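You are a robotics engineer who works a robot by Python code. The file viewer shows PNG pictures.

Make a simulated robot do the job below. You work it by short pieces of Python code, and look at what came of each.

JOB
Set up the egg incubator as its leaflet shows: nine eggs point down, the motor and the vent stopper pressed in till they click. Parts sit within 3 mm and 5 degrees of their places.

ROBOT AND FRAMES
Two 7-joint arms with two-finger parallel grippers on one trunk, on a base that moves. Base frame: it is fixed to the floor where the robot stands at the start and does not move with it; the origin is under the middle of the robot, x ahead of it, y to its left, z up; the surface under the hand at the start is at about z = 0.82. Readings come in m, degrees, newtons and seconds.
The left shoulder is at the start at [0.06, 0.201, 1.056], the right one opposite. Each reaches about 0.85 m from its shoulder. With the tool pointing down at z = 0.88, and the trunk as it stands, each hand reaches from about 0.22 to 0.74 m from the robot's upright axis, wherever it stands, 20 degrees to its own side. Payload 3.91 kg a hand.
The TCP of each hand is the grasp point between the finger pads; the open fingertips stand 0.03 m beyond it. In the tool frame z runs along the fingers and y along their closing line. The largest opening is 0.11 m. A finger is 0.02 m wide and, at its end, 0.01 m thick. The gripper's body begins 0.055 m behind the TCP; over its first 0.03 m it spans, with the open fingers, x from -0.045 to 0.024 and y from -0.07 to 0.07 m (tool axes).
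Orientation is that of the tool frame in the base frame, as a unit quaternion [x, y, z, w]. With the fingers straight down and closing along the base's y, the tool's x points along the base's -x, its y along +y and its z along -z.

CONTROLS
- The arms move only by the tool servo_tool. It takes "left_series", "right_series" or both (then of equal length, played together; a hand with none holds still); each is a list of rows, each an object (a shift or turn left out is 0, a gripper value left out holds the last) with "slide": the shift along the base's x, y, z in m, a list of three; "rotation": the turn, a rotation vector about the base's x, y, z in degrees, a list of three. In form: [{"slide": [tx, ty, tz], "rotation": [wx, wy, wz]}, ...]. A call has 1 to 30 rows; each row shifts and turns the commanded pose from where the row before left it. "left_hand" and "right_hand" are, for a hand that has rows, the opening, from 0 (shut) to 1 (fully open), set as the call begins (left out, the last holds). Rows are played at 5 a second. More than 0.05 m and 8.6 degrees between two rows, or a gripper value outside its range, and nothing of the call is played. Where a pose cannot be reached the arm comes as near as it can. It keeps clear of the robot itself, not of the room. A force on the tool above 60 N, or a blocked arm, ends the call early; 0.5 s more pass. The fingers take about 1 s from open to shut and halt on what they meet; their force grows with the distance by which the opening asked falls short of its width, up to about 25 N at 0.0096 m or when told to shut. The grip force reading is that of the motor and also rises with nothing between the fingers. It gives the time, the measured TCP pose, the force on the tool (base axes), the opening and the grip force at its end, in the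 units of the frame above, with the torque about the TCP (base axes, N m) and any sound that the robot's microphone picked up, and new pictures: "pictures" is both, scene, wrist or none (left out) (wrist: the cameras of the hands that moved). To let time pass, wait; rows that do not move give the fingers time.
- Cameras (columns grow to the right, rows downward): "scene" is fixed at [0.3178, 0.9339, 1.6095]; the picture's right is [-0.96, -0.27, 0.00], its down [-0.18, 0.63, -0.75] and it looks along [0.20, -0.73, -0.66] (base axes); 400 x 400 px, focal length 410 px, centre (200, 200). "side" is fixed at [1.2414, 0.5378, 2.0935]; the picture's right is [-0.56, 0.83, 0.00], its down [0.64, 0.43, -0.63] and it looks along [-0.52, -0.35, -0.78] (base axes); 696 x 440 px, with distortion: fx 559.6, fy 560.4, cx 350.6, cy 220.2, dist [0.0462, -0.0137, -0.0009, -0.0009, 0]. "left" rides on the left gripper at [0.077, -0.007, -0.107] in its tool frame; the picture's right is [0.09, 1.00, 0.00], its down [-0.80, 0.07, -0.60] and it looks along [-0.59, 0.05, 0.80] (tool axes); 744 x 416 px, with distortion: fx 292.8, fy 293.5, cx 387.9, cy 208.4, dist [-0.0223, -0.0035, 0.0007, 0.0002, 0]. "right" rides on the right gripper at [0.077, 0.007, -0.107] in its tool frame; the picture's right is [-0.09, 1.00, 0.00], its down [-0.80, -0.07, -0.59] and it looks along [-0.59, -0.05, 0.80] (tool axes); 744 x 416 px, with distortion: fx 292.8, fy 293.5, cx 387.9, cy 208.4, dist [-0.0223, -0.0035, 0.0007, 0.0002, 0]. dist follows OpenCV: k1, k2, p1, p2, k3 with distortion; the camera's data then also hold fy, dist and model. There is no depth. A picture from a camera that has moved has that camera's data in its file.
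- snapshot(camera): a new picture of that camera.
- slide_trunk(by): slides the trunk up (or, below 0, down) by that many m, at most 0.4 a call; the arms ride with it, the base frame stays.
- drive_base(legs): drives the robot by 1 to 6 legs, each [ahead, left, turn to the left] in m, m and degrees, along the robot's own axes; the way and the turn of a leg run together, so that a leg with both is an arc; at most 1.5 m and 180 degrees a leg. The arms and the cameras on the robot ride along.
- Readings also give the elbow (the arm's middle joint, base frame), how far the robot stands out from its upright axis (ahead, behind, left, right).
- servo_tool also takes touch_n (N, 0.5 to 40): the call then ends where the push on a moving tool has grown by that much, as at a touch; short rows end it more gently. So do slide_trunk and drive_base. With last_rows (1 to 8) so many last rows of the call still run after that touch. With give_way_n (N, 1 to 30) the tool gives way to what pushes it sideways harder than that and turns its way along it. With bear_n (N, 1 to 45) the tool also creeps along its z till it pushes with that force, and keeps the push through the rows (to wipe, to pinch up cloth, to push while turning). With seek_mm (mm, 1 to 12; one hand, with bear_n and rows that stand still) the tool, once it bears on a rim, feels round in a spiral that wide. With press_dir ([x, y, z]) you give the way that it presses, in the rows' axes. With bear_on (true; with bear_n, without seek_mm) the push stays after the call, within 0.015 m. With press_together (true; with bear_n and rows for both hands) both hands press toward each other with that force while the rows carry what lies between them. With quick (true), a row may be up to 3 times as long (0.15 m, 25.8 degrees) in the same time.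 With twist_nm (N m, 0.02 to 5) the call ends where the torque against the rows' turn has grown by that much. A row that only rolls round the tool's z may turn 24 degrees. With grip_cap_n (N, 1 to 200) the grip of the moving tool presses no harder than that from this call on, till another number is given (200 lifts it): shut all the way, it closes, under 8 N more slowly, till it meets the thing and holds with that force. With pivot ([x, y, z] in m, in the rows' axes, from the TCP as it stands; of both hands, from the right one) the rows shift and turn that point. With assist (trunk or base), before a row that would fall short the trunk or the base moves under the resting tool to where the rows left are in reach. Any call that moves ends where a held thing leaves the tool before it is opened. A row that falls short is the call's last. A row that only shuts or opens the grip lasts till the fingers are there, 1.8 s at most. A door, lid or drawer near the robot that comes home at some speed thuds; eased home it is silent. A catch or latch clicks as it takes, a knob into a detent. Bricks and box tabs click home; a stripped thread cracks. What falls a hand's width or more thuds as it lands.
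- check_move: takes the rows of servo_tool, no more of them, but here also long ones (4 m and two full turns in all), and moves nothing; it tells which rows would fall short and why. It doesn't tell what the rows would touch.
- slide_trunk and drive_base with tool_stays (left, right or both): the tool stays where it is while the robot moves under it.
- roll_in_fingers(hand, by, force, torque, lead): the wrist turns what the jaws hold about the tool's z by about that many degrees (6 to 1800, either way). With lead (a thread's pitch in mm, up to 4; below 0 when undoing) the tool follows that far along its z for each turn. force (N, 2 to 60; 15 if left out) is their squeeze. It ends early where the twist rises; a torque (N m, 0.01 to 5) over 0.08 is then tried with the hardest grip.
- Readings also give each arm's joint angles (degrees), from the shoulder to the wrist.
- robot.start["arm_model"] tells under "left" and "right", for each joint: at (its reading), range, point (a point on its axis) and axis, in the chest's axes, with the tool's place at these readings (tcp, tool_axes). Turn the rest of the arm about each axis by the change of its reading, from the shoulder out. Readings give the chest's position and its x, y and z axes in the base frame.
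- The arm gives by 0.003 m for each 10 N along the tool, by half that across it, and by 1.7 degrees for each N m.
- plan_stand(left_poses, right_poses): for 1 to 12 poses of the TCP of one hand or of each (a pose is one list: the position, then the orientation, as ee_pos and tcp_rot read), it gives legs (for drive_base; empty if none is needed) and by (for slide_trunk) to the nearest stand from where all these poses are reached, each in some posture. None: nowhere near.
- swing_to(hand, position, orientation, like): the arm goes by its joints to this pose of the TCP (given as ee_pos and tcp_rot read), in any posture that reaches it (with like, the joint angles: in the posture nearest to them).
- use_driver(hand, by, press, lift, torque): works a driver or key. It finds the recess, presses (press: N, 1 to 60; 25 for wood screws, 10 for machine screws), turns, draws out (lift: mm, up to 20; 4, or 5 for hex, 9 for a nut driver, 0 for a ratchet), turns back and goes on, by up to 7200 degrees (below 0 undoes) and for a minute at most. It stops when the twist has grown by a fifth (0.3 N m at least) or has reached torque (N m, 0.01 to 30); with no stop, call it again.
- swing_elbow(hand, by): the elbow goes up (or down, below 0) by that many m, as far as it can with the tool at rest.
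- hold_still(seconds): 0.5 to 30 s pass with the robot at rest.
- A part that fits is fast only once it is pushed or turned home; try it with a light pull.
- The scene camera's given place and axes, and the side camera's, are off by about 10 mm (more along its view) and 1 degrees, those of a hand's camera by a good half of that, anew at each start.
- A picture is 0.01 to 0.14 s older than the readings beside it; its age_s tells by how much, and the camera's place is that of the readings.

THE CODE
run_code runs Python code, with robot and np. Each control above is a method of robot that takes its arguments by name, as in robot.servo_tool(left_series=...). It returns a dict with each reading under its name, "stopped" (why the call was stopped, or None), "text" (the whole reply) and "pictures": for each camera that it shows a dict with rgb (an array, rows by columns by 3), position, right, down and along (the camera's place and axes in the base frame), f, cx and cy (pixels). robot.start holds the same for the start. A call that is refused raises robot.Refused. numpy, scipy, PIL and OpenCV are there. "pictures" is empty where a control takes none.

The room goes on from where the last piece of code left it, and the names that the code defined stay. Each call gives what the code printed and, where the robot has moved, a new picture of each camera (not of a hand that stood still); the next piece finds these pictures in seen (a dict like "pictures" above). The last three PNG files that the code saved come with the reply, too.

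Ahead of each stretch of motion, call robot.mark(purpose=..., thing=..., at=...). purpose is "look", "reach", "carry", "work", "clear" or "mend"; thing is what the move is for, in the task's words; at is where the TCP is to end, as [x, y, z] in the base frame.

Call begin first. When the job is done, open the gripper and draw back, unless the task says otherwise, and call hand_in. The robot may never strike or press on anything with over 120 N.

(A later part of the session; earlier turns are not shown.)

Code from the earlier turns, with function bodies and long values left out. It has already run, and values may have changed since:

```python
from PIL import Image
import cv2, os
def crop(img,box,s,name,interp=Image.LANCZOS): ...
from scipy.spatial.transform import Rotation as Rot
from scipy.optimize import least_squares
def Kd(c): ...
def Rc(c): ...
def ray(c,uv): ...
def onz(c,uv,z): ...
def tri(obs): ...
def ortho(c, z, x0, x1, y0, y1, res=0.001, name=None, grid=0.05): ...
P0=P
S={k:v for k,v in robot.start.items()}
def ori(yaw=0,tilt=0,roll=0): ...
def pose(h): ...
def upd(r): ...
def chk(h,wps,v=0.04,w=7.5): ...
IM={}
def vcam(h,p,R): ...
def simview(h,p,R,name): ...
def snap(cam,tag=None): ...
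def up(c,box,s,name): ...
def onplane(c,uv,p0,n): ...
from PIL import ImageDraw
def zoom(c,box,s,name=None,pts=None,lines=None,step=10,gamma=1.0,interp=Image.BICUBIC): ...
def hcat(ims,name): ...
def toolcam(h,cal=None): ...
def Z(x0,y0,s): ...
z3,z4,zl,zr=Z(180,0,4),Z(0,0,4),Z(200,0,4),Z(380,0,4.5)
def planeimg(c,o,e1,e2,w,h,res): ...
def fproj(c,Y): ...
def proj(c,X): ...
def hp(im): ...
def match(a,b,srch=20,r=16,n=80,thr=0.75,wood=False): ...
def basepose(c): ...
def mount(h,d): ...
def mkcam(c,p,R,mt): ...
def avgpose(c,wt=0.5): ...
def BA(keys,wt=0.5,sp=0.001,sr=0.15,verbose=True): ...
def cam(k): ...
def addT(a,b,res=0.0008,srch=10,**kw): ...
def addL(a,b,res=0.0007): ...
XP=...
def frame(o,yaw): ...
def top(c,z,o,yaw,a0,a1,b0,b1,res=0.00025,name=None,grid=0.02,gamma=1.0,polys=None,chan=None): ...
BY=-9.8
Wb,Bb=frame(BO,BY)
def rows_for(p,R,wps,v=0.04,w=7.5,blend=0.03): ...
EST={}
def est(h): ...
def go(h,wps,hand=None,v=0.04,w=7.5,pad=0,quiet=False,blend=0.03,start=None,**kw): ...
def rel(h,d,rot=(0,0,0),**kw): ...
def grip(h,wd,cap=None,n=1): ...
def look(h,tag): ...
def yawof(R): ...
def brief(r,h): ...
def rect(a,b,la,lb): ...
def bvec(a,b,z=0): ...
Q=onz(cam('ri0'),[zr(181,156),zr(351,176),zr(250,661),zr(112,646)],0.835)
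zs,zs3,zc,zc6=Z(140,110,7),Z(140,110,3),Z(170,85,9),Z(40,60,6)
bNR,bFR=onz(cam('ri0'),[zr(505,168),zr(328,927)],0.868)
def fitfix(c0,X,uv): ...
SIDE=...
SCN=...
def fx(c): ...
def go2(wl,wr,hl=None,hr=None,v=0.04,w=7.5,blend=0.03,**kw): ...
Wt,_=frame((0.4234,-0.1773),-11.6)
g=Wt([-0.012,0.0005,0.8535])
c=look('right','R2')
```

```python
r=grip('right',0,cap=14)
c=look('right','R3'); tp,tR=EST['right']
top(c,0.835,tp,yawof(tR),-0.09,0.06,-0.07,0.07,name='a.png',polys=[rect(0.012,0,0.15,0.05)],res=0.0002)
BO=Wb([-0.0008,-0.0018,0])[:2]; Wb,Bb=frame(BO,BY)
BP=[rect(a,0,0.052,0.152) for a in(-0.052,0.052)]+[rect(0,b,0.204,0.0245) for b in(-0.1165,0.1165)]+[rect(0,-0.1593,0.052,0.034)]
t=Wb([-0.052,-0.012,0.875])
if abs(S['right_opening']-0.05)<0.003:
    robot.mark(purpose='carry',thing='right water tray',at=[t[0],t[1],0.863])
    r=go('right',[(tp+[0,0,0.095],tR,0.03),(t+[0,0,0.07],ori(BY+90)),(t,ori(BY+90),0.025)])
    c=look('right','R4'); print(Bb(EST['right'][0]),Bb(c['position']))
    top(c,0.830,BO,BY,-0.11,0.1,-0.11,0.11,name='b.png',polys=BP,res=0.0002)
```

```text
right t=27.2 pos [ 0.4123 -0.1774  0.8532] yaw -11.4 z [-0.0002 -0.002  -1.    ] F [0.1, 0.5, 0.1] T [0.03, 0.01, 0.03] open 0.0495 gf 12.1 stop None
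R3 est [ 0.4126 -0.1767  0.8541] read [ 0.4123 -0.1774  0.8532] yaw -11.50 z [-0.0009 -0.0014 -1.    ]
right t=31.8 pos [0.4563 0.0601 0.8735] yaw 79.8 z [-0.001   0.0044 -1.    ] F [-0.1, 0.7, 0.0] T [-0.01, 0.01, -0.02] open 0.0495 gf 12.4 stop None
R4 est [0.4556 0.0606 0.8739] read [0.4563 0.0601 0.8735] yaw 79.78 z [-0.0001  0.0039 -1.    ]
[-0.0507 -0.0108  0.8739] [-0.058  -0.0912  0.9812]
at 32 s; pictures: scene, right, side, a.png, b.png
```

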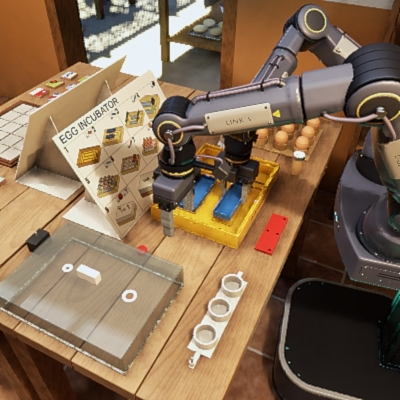

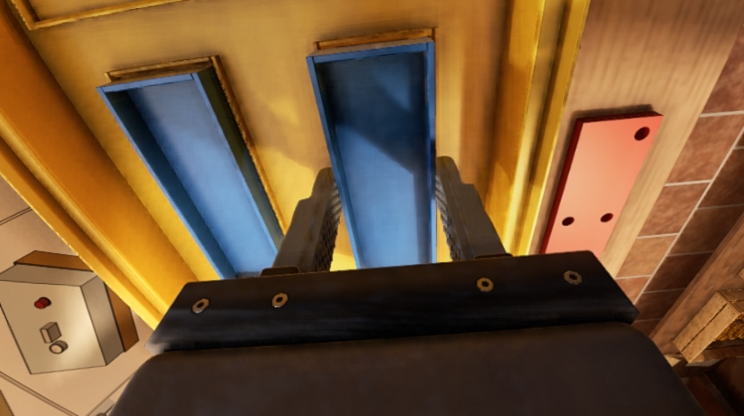

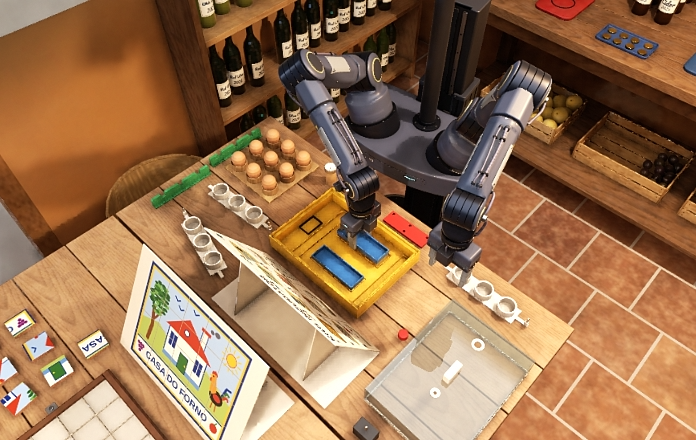

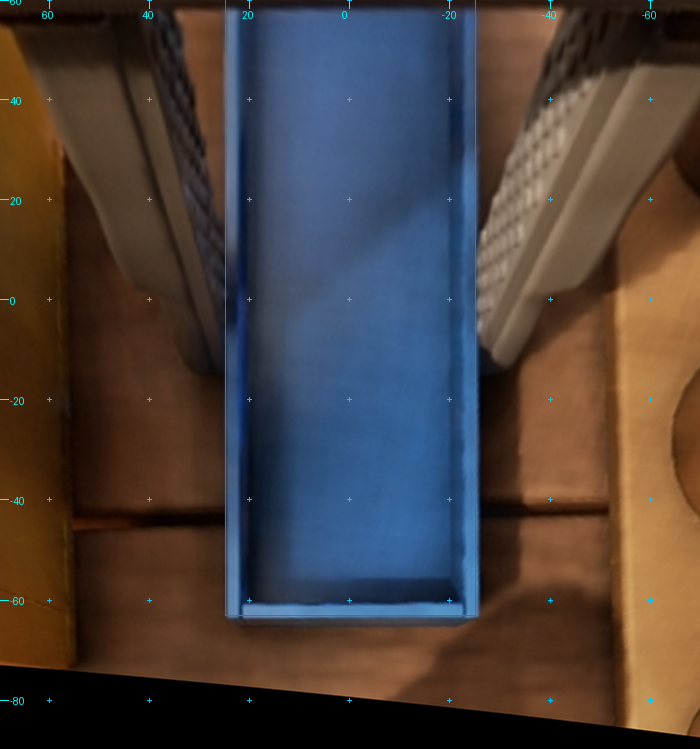

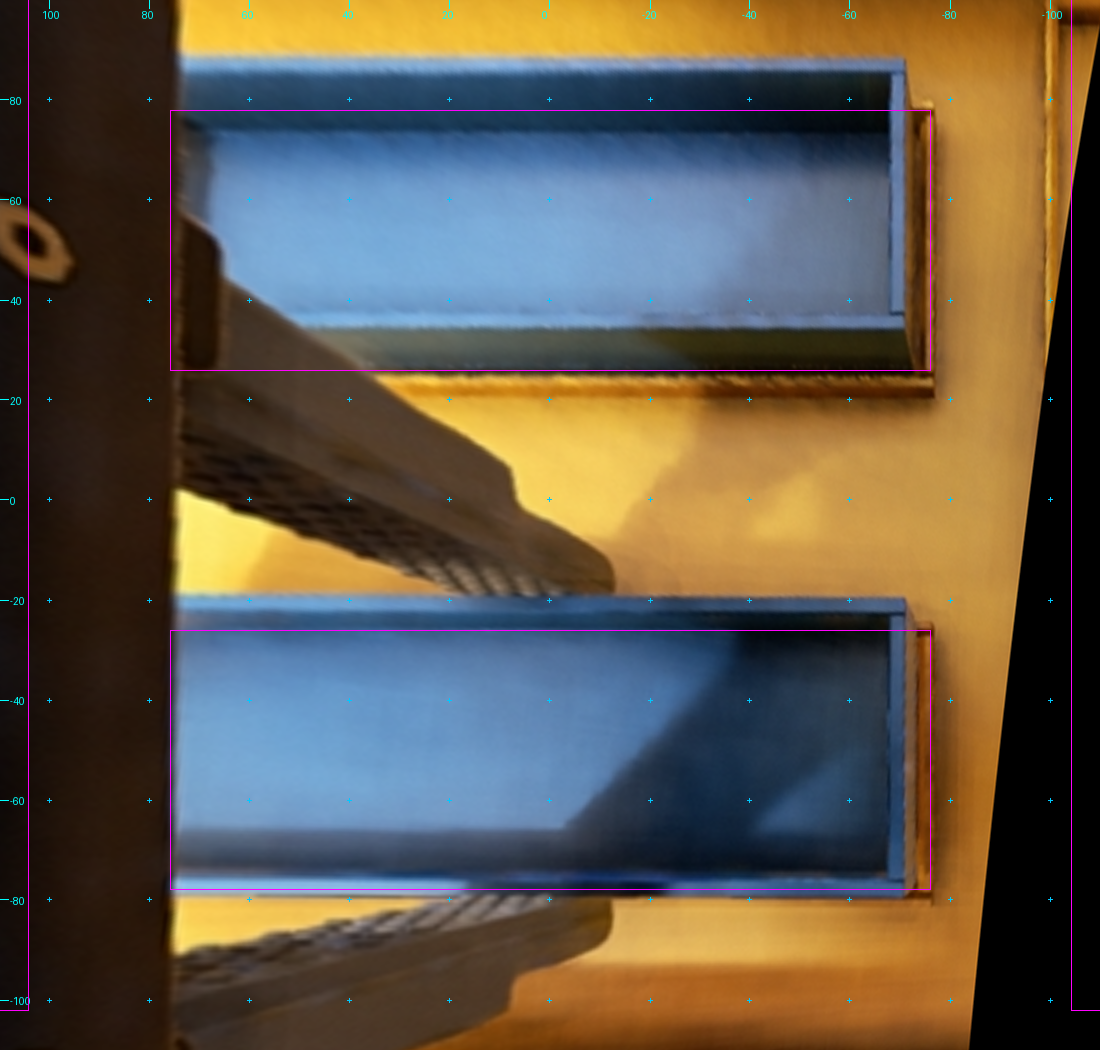

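```python
p,R=EST['right']; R2=Rot.from_euler('z',0.3,degrees=True)*R
q=p+bvec(-0.0022,0.0005)
r=go('right',[(np.r_[q[:2],0.869],R2),(np.r_[q[:2],0.858],R2)],v=0.0025,blend=0.001,touch_n=4)
c=look('right','R5'); print(Bb(EST['right'][0]),Bb(c['position']))
top(c,0.830,BO,BY,-0.11,0.1,-0.11,0.08,name='b.png',polys=BP,res=0.0002)
```

```text
right t=33.8 pos [0.4533 0.0632 0.8642] yaw 80.3 z [-0.0011  0.0043 -1.    ] F [0.9, 2.2, 0.4] T [0.0, 0.05, -0.03] open 0.0495 gf 12.0 stop stopped in row 7 (right hand): the force on the tool changed by as much as was asked; the commanded pose now lies on the row's line, as far along as the tool got
    ["stopped in row 7 (right hand): the force on the tool changed by as much as was asked; the commanded pose now lies on the row's line, as far along as the tool got"]
R5 est [0.4533 0.0632 0.8643] read [0.4533 0.0632 0.8642] yaw 80.29 z [-0.0014  0.003  -1.    ]
[-0.0534 -0.0087  0.8643] [-0.0598 -0.089   0.9718]
at 34 s; pictures: scene, right, side, b.png
```

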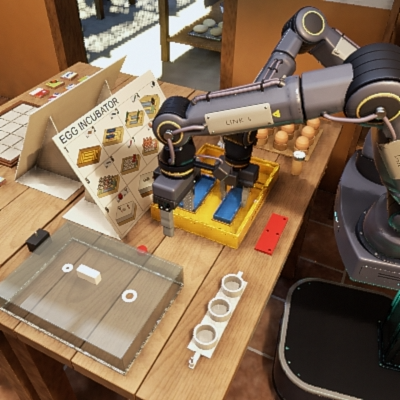

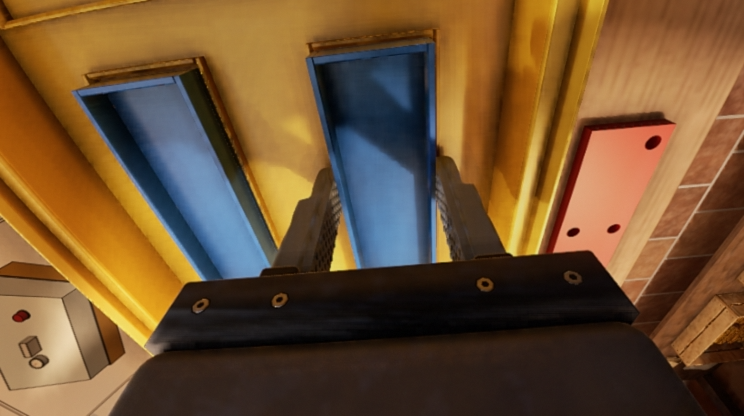

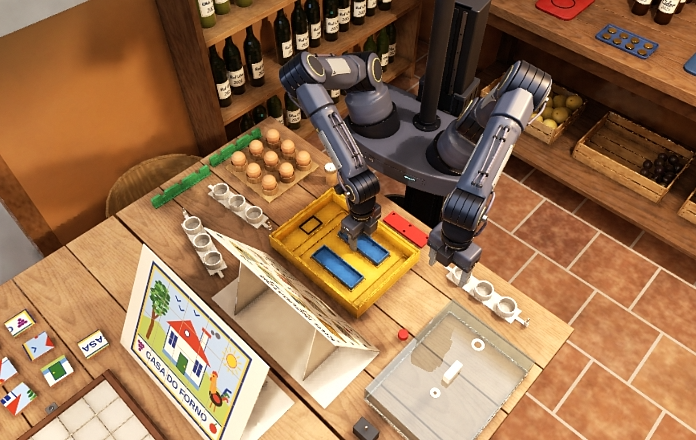

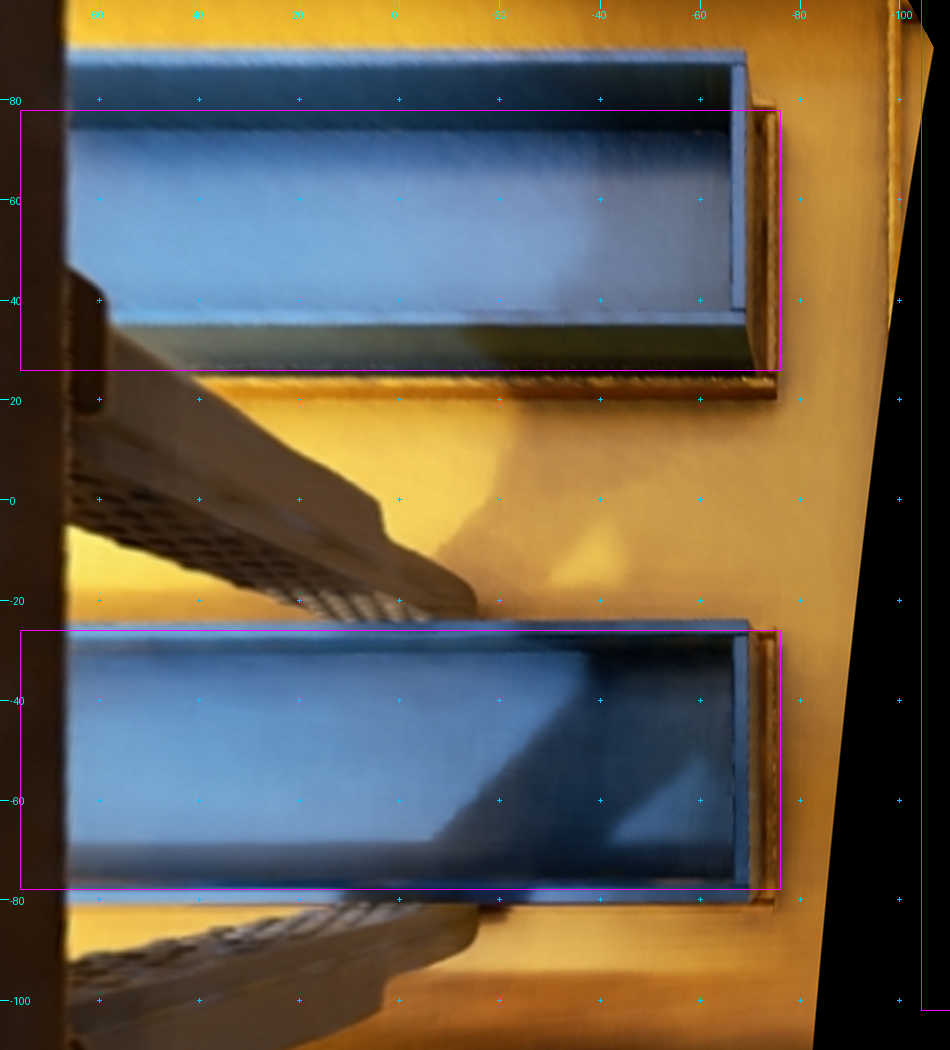

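```python
p,R=EST['right']
robot.mark(purpose='clear',thing='right water tray',at=(p+[0,0,0.09]).tolist())
r=grip('right',0.064)
c=look('right','R6'); print(Bb(EST['right'][0]),Bb(c['position']))
top(c,0.830,BO,BY,-0.11,0.1,-0.11,0.08,name='b.png',polys=BP,res=0.0002)
hcat([top(cam('ri0'),0.824,(0.45,-0.475),-10,-0.22,0.24,-0.05,0.06,res=0.0004),top(cam('R1'),0.824,(0.45,-0.475),-10,-0.22,0.24,-0.08,0.06,res=0.0004),top(fx(IM['si0']),0.824,(0.45,-0.475),-10,-0.22,0.24,-0.06,0.06,res=0.0004)],'a.png')
```

```text
right t=34.6 pos [0.4531 0.0625 0.8629] yaw 80.3 z [-0.0013  0.0015 -1.    ] F [0.1, 0.1, -0.6] T [0.01, 0.02, 0.0] open 0.0636 gf 0.1 stop None
R6 est [0.4532 0.0617 0.8627] read [0.4531 0.0625 0.8629] yaw 80.31 z [-0.0013  0.0012 -1.    ]
[-0.0532 -0.0101  0.8627] [-0.0597 -0.0903  0.9702]
at 35 s; pictures: scene, right, side, b.png, a.png
```

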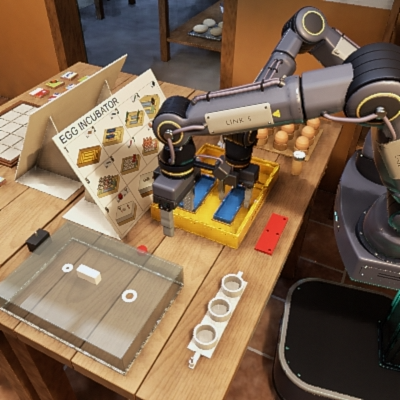

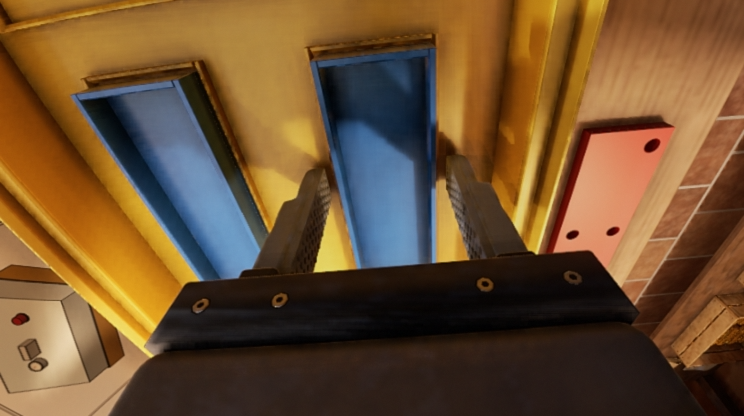

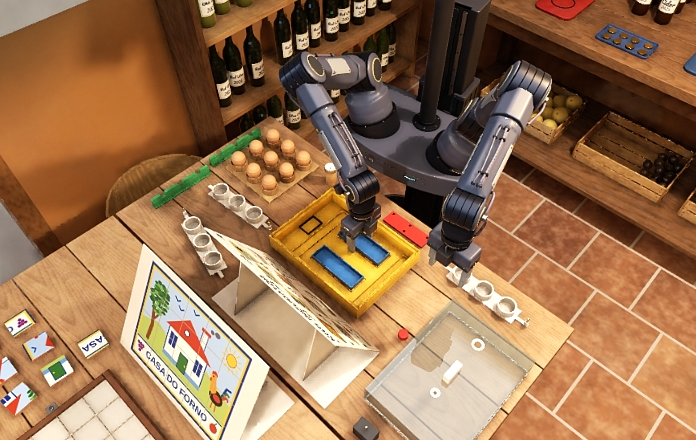

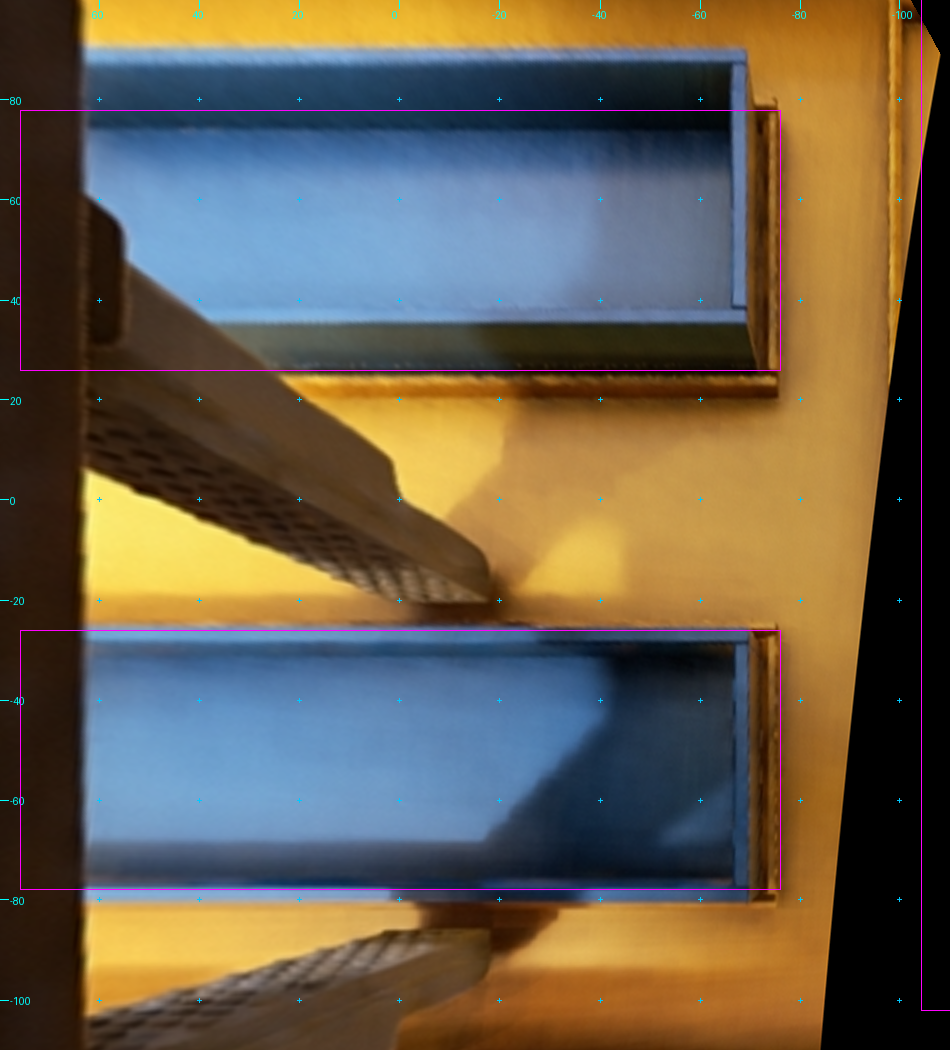

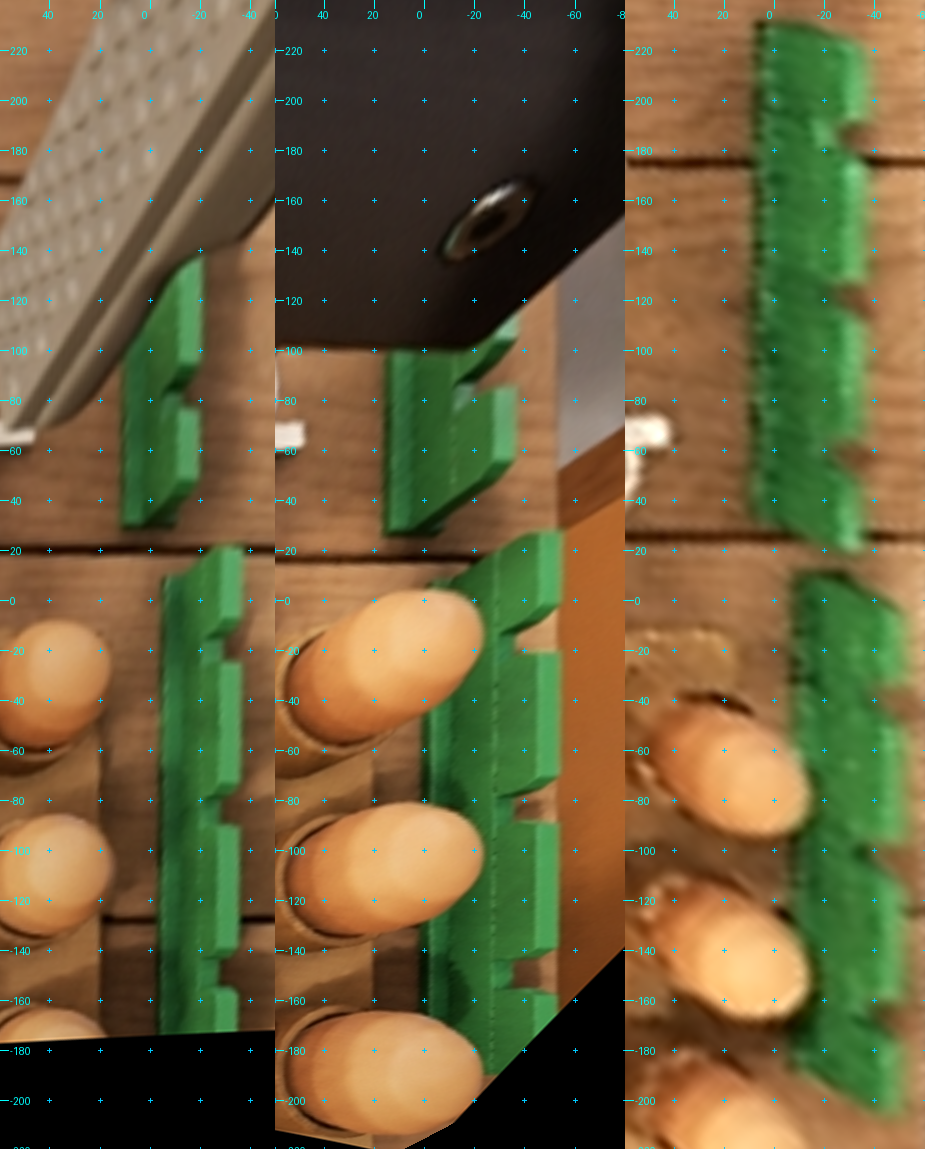

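```python
def xsec(c,o,yaw,a0,a1,b0,b1,z0,z1,res=0.0001):
    # average along a; returns image over (z,b) of edge strength
    W_,B_=frame(o,yaw); cp=B_(c['position'])
    zm=(z0+z1)/2
    bb=np.arange(b0-0.08,b1+0.08,res); aa=np.linspace(a0,a1,60)
    A,B=np.meshgrid(aa,bb); uv=proj(c,W_(np.c_[A.ravel(),B.ravel(),np.full(A.size,zm)])).reshape(len(bb),len(aa),2).astype(np.float32)
    im=cv2.remap(np.ascontiguousarray(c['rgb']).astype(np.float32),uv[...,0],uv[...,1],cv2.INTER_CUBIC,borderMode=cv2.BORDER_REPLICATE).mean(1)
    g=np.linalg.norm(np.gradient(cv2.GaussianBlur(im,(1,0),sigmaX=0.01,sigmaY=3),axis=0),axis=1)
    pk=np.zeros_like(g); loc=(g[1:-1]>g[:-2])&(g[1:-1]>=g[2:]); pk[1:-1][loc]=g[1:-1][loc]
    return bb,pk,cp,zm,im
def xplot(items,o,yaw,b0,b1,z0,z1,name,s=14000,thr=0.25):
    W,H=int((b1-b0)*s),int((z1-z0)*s); im=Image.new('RGB',(W,H),(255,255,255)); d=ImageDraw.Draw(im); f=lambda b,z:((b1-b)*s,(z1-z)*s)
    for b in np.arange(np.ceil(b0/0.005)*0.005,b1,0.005): d.line([f(b,z0),f(b,z1)],fill=(230,230,230)); d.text((f(b,0)[0]-8,2),'%d'%round(b*1e3),fill=0)
    for z in np.arange(np.ceil(z0/0.005)*0.005,z1,0.005): d.line([f(b0,z),f(b1,z)],fill=(230,230,230)); d.text((2,f(0,z)[1]-5),'%d'%round(z*1e3),fill=0)
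    cols=[(255,0,0),(0,150,0),(0,0,255),(200,0,200),(0,170,170),(120,80,0)]
    for (c,a0,a1),col in zip(items,cols):
        bb,pk,cp,zm,_=xsec(c,o,yaw,a0,a1,b0,b1,z0,z1)
        for b,p in zip(bb,pk):
            if p>thr:
                e=lambda z:cp[1]+(b-cp[1])*(cp[2]-z)/(cp[2]-zm)
                d.line([f(e(z0),z0),f(e(z1),z1)],fill=col,width=1 if p<1.5 else 2)
    im.save(name)
xplot([(cam('L3'),-0.06,0.02),(cam('L4'),-0.06,0.04),(cam('L5'),-0.06,-0.02),(cam('le0'),-0.06,0.02),(cam('L12'),-0.06,0.02)],BO,BY,0.095,0.16,0.815,0.875,'a.png')
xplot([(cam('ri0'),-0.062,-0.035),(cam('R1'),-0.062,-0.035)],(0.45,-0.475),-10,-0.04,0.005,0.815,0.865,'b.png')
top(cam('L4'),0.86,BO,BY,-0.08,0.14,0.08,0.17,name='c.png',res=0.0002,grid=0.01,gamma=1.6)
```

```text
at 35 s; pictures: a.png, b.png, c.png
```

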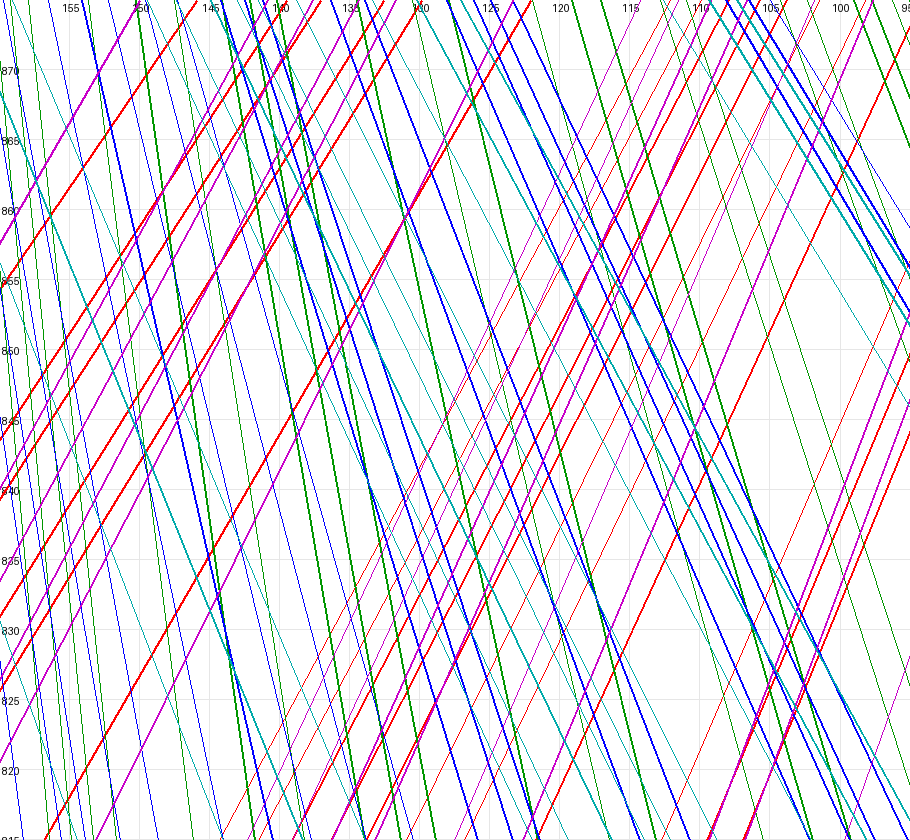

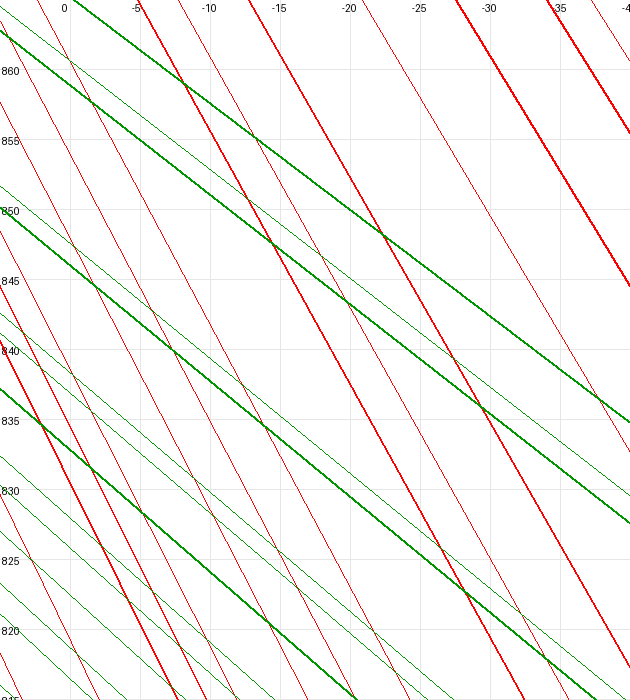

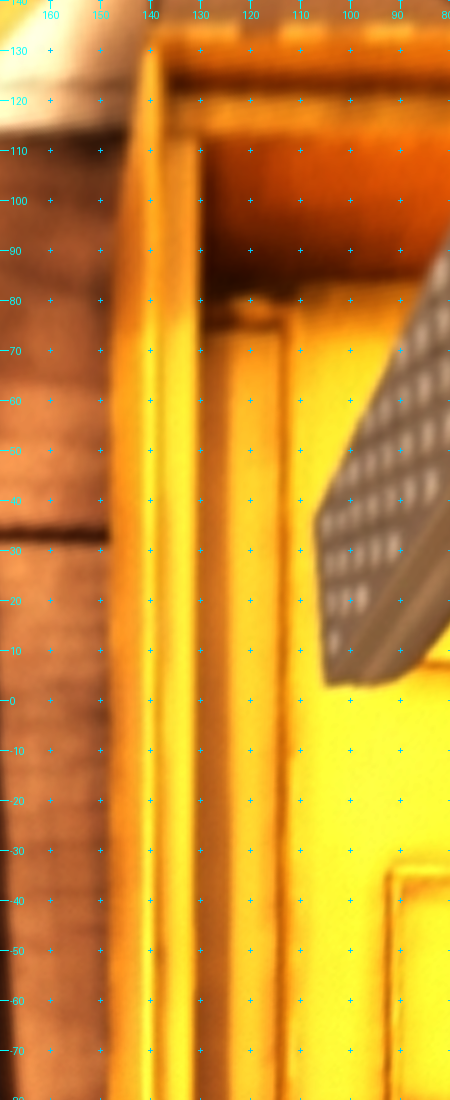

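```python
Wr,Br=frame((0.45,-0.475),-10)
g=Wr([-0.123,-0.0185,0.863]); print(g)
p,R=EST['right']
robot.mark(purpose='reach',thing='near rail',at=g.tolist())
r=go('right',[(p+[0,0,0.045],R,0.025)],quiet=True,hand=None) if False else None
r=go('right',[(p+[0,0,0.105],R,0.035),(g+[0.03,0.12,0.115],ori(5),0.045),(g+[0,0,0.085],ori(-10))],w=8.2,blend=0.05)
c=look('right','R7')
top(c,0.848,(0.45,-0.475),-10,-0.21,0.04,-0.08,0.1,name='a.png',res=0.0002,grid=0.01)
```

```text
[ 0.3257 -0.4719  0.863 ]
right t=38.3 pos [ 0.3262 -0.4738  0.9473] yaw -9.9 z [ 0.0081  0.0013 -1.    ] F [-0.4, 0.2, -0.1] T [0.04, 0.0, 0.05] open 0.0636 gf 0.1 stop None
R7 est [ 0.325  -0.4735  0.9472] read [ 0.3262 -0.4738  0.9473] yaw -9.96 z [ 0.007   0.0017 -1.    ]
at 38 s; pictures: scene, right, side, a.png
```

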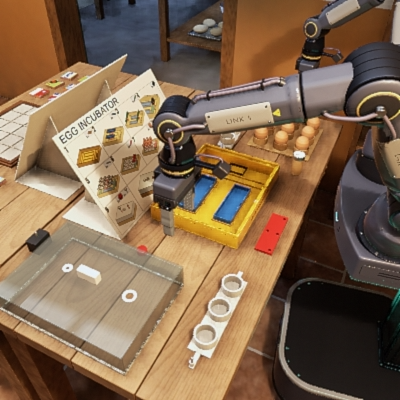

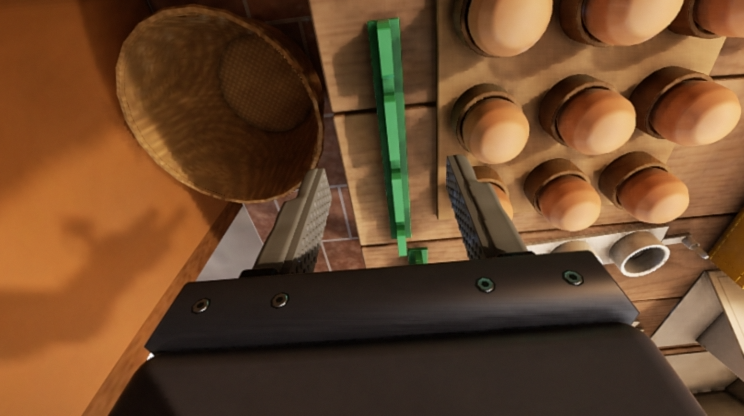

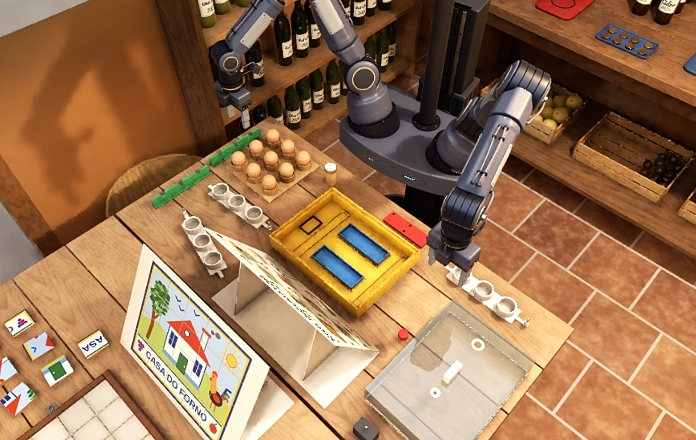

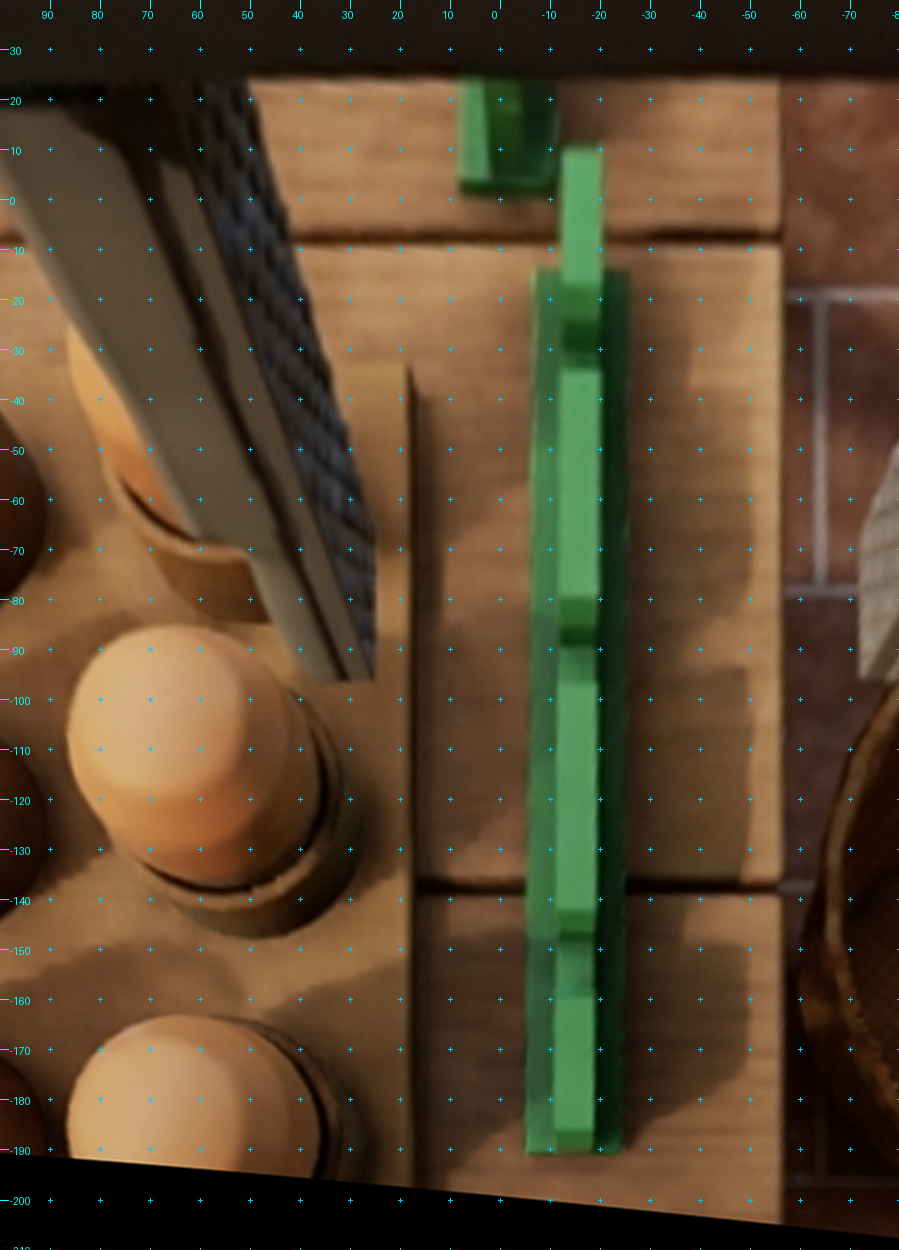

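```python
g=Wr([-0.1194,-0.0153,0.863])
r=go('right',[(g+[0,0,0.04],ori(-10.45)),(g,ori(-10.45),0.015)],v=0.022,hand=0.028,blend=0.015)
c=look('right','R8'); tp,tR=EST['right']
top(c,0.848,tp,yawof(tR),-0.085,0.06,-0.05,0.05,name='a.png',res=0.00015,grid=0.01)
```

```text
right t=40.5 pos [ 0.3296 -0.4688  0.863 ] yaw -10.3 z [-0.004   0.0004 -1.    ] F [0.1, 0.4, -0.2] T [0.02, 0.02, -0.01] open 0.0286 gf 0.0 stop None
R8 est [ 0.3295 -0.468   0.8634] read [ 0.3296 -0.4688  0.863 ] yaw -10.32 z [-0.0039  0.0013 -1.    ]
at 41 s; pictures: scene, right, side, a.png
```

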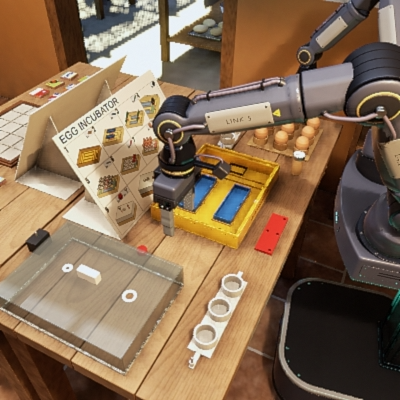

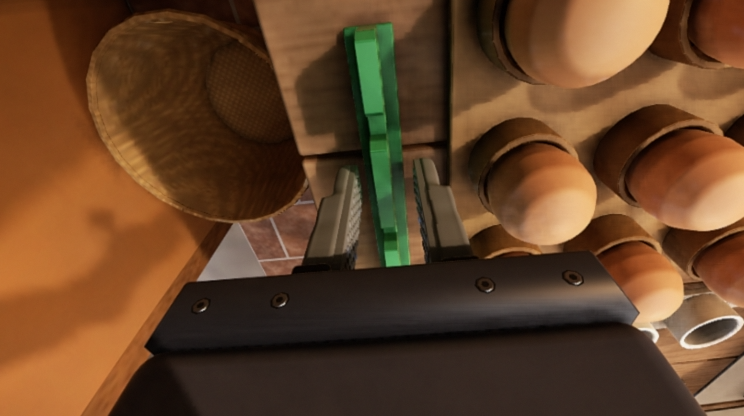

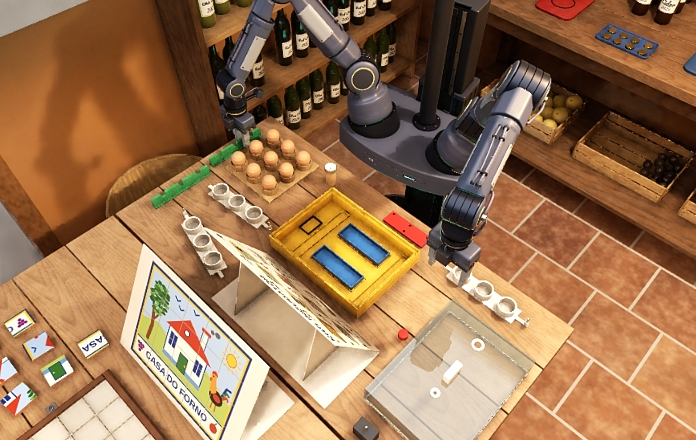

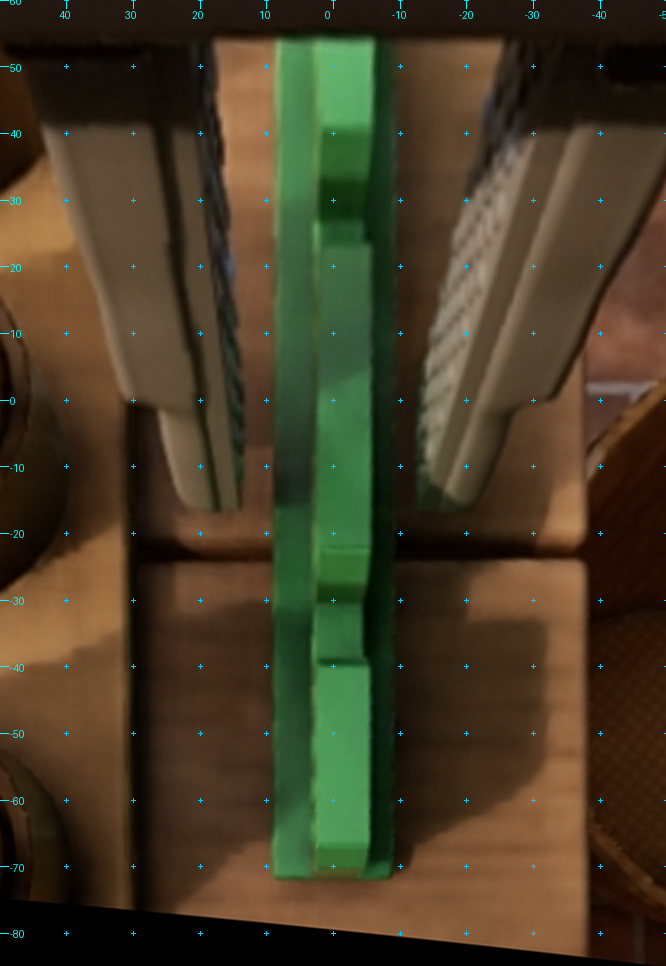

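```python
r=grip('right',0,cap=18)
c=look('right','R9'); tp,tR=EST['right']
top(c,0.848,tp,yawof(tR),-0.085,0.06,-0.05,0.05,name='a.png',res=0.00015,grid=0.01)
t=Wb([-0.032,0.1145,0.885])
W=[(tp+[0,0,0.1],tR,0.03),(t+[0,0,0.075],ori(BY),0.045),(t,ori(BY),0.02)]
chk('right',W)
if abs(S['right_opening']-0.008)<0.003:
    robot.mark(purpose='carry',thing='near rail',at=[t[0],t[1],0.871])
    r=go2([([0.57,0.44,1.04],ori(-10))],W)
    c=look('right','R10'); print(Bb(EST['right'][0]),Bb(c['position']))
    top(c,0.830,BO,BY,-0.125,0.07,0.02,0.16,name='b.png',polys=BP,res=0.00015,grid=0.01)
    look('left','L13')
```

```text
right t=41.9 pos [ 0.3292 -0.467   0.864 ] yaw -10.4 z [-0.006   0.0005 -1.    ] F [-1.5, 0.1, 1.7] T [-0.07, -0.07, 0.02] open 0.0074 gf 19.8 stop None
R9 est [ 0.3298 -0.4674  0.865 ] read [ 0.3292 -0.467   0.864 ] yaw -10.44 z [-0.006   0.0002 -1.    ]
every row is in reach
left t=47.5 pos [0.5714 0.4424 1.04  ] yaw -10.1 z [-0.0018  0.0022 -1.    ] F [-0.2, 0.2, 0.0] T [0.01, 0.02, 0.02] open 0.0755 gf 0.1 stop None
right t=47.5 pos [0.4955 0.1803 0.8847] yaw -10.0 z [ 0.0038 -0.0023 -1.    ] F [-0.1, 0.7, -0.8] T [-0.03, 0.02, -0.02] open 0.0074 gf 19.3 stop None
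R10 est [0.4955 0.1803 0.885 ] read [0.4955 0.1803 0.8847] yaw -10.00 z [ 0.0024 -0.0039 -1.    ]
[-0.0317  0.1139  0.885 ] [-0.1121  0.1214  0.9924]
L13 est [0.5711 0.4421 1.0396] read [0.5714 0.4424 1.04  ] yaw -10.06 z [-0.0016  0.0012 -1.    ]
at 47 s; pictures: scene, right, left, side, a.png, b.png
```

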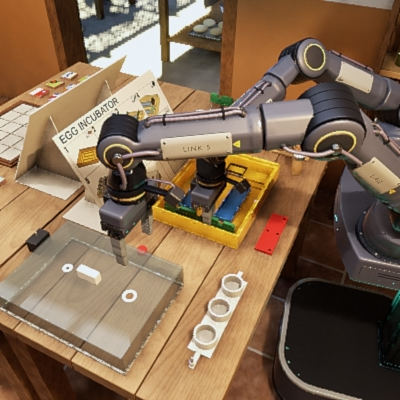

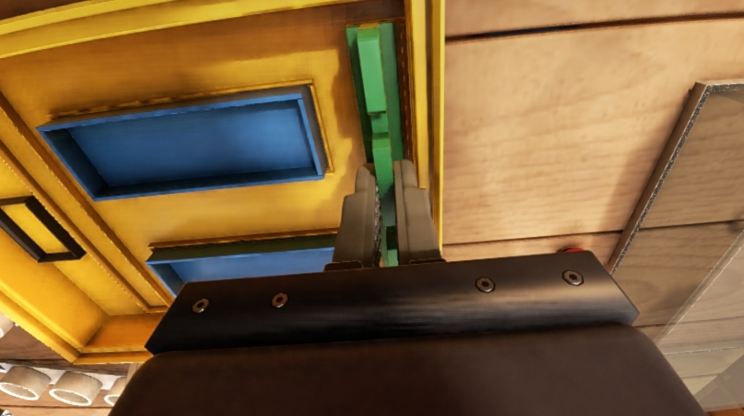

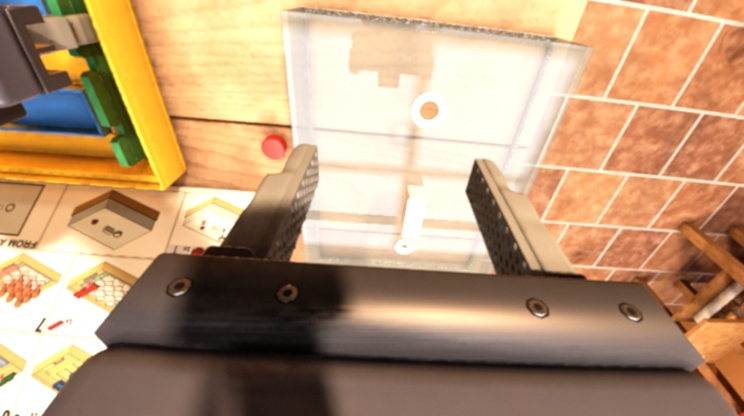

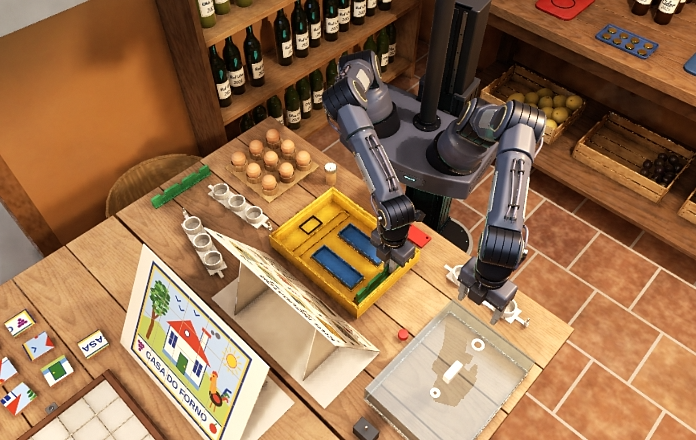

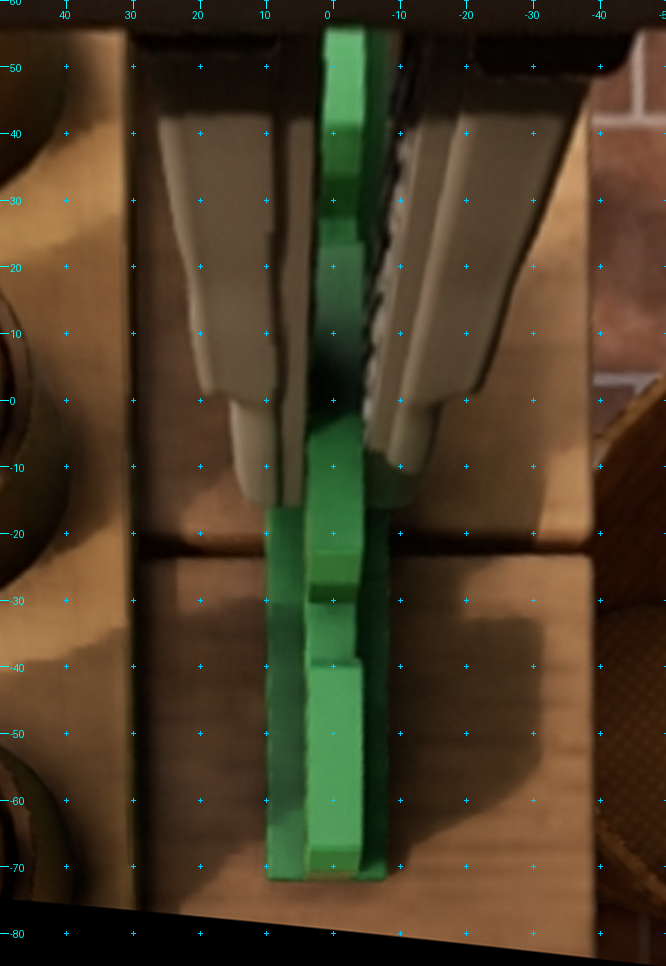

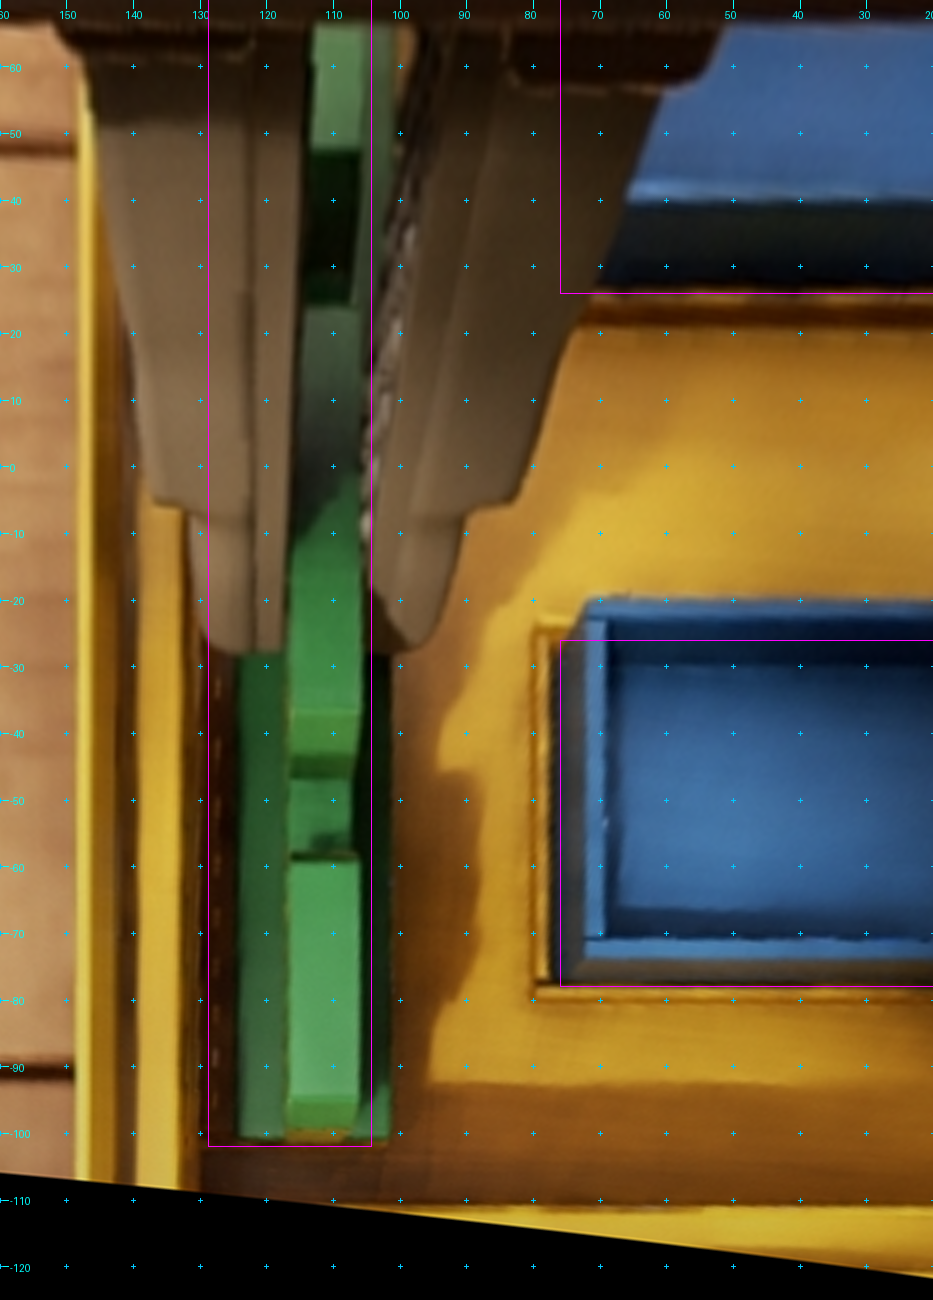

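```python
c=cam('R10')
a=top(c,0.830,BO,BY,-0.115,-0.02,0.07,0.15,res=0.0001,grid=0.005,gamma=0.5)
b=top(cam('R1'),0.830,BO,BY,-0.115,-0.02,-0.15,-0.07,res=0.0001,grid=0.005,gamma=0.8)
hcat([a,b],'a.png')
top(cam('L13'),0.857,BO,BY,-0.06,0.13,0.08,0.16,name='b.png',res=0.0002,grid=0.01)
```

```text
at 47 s; pictures: a.png, b.png
```

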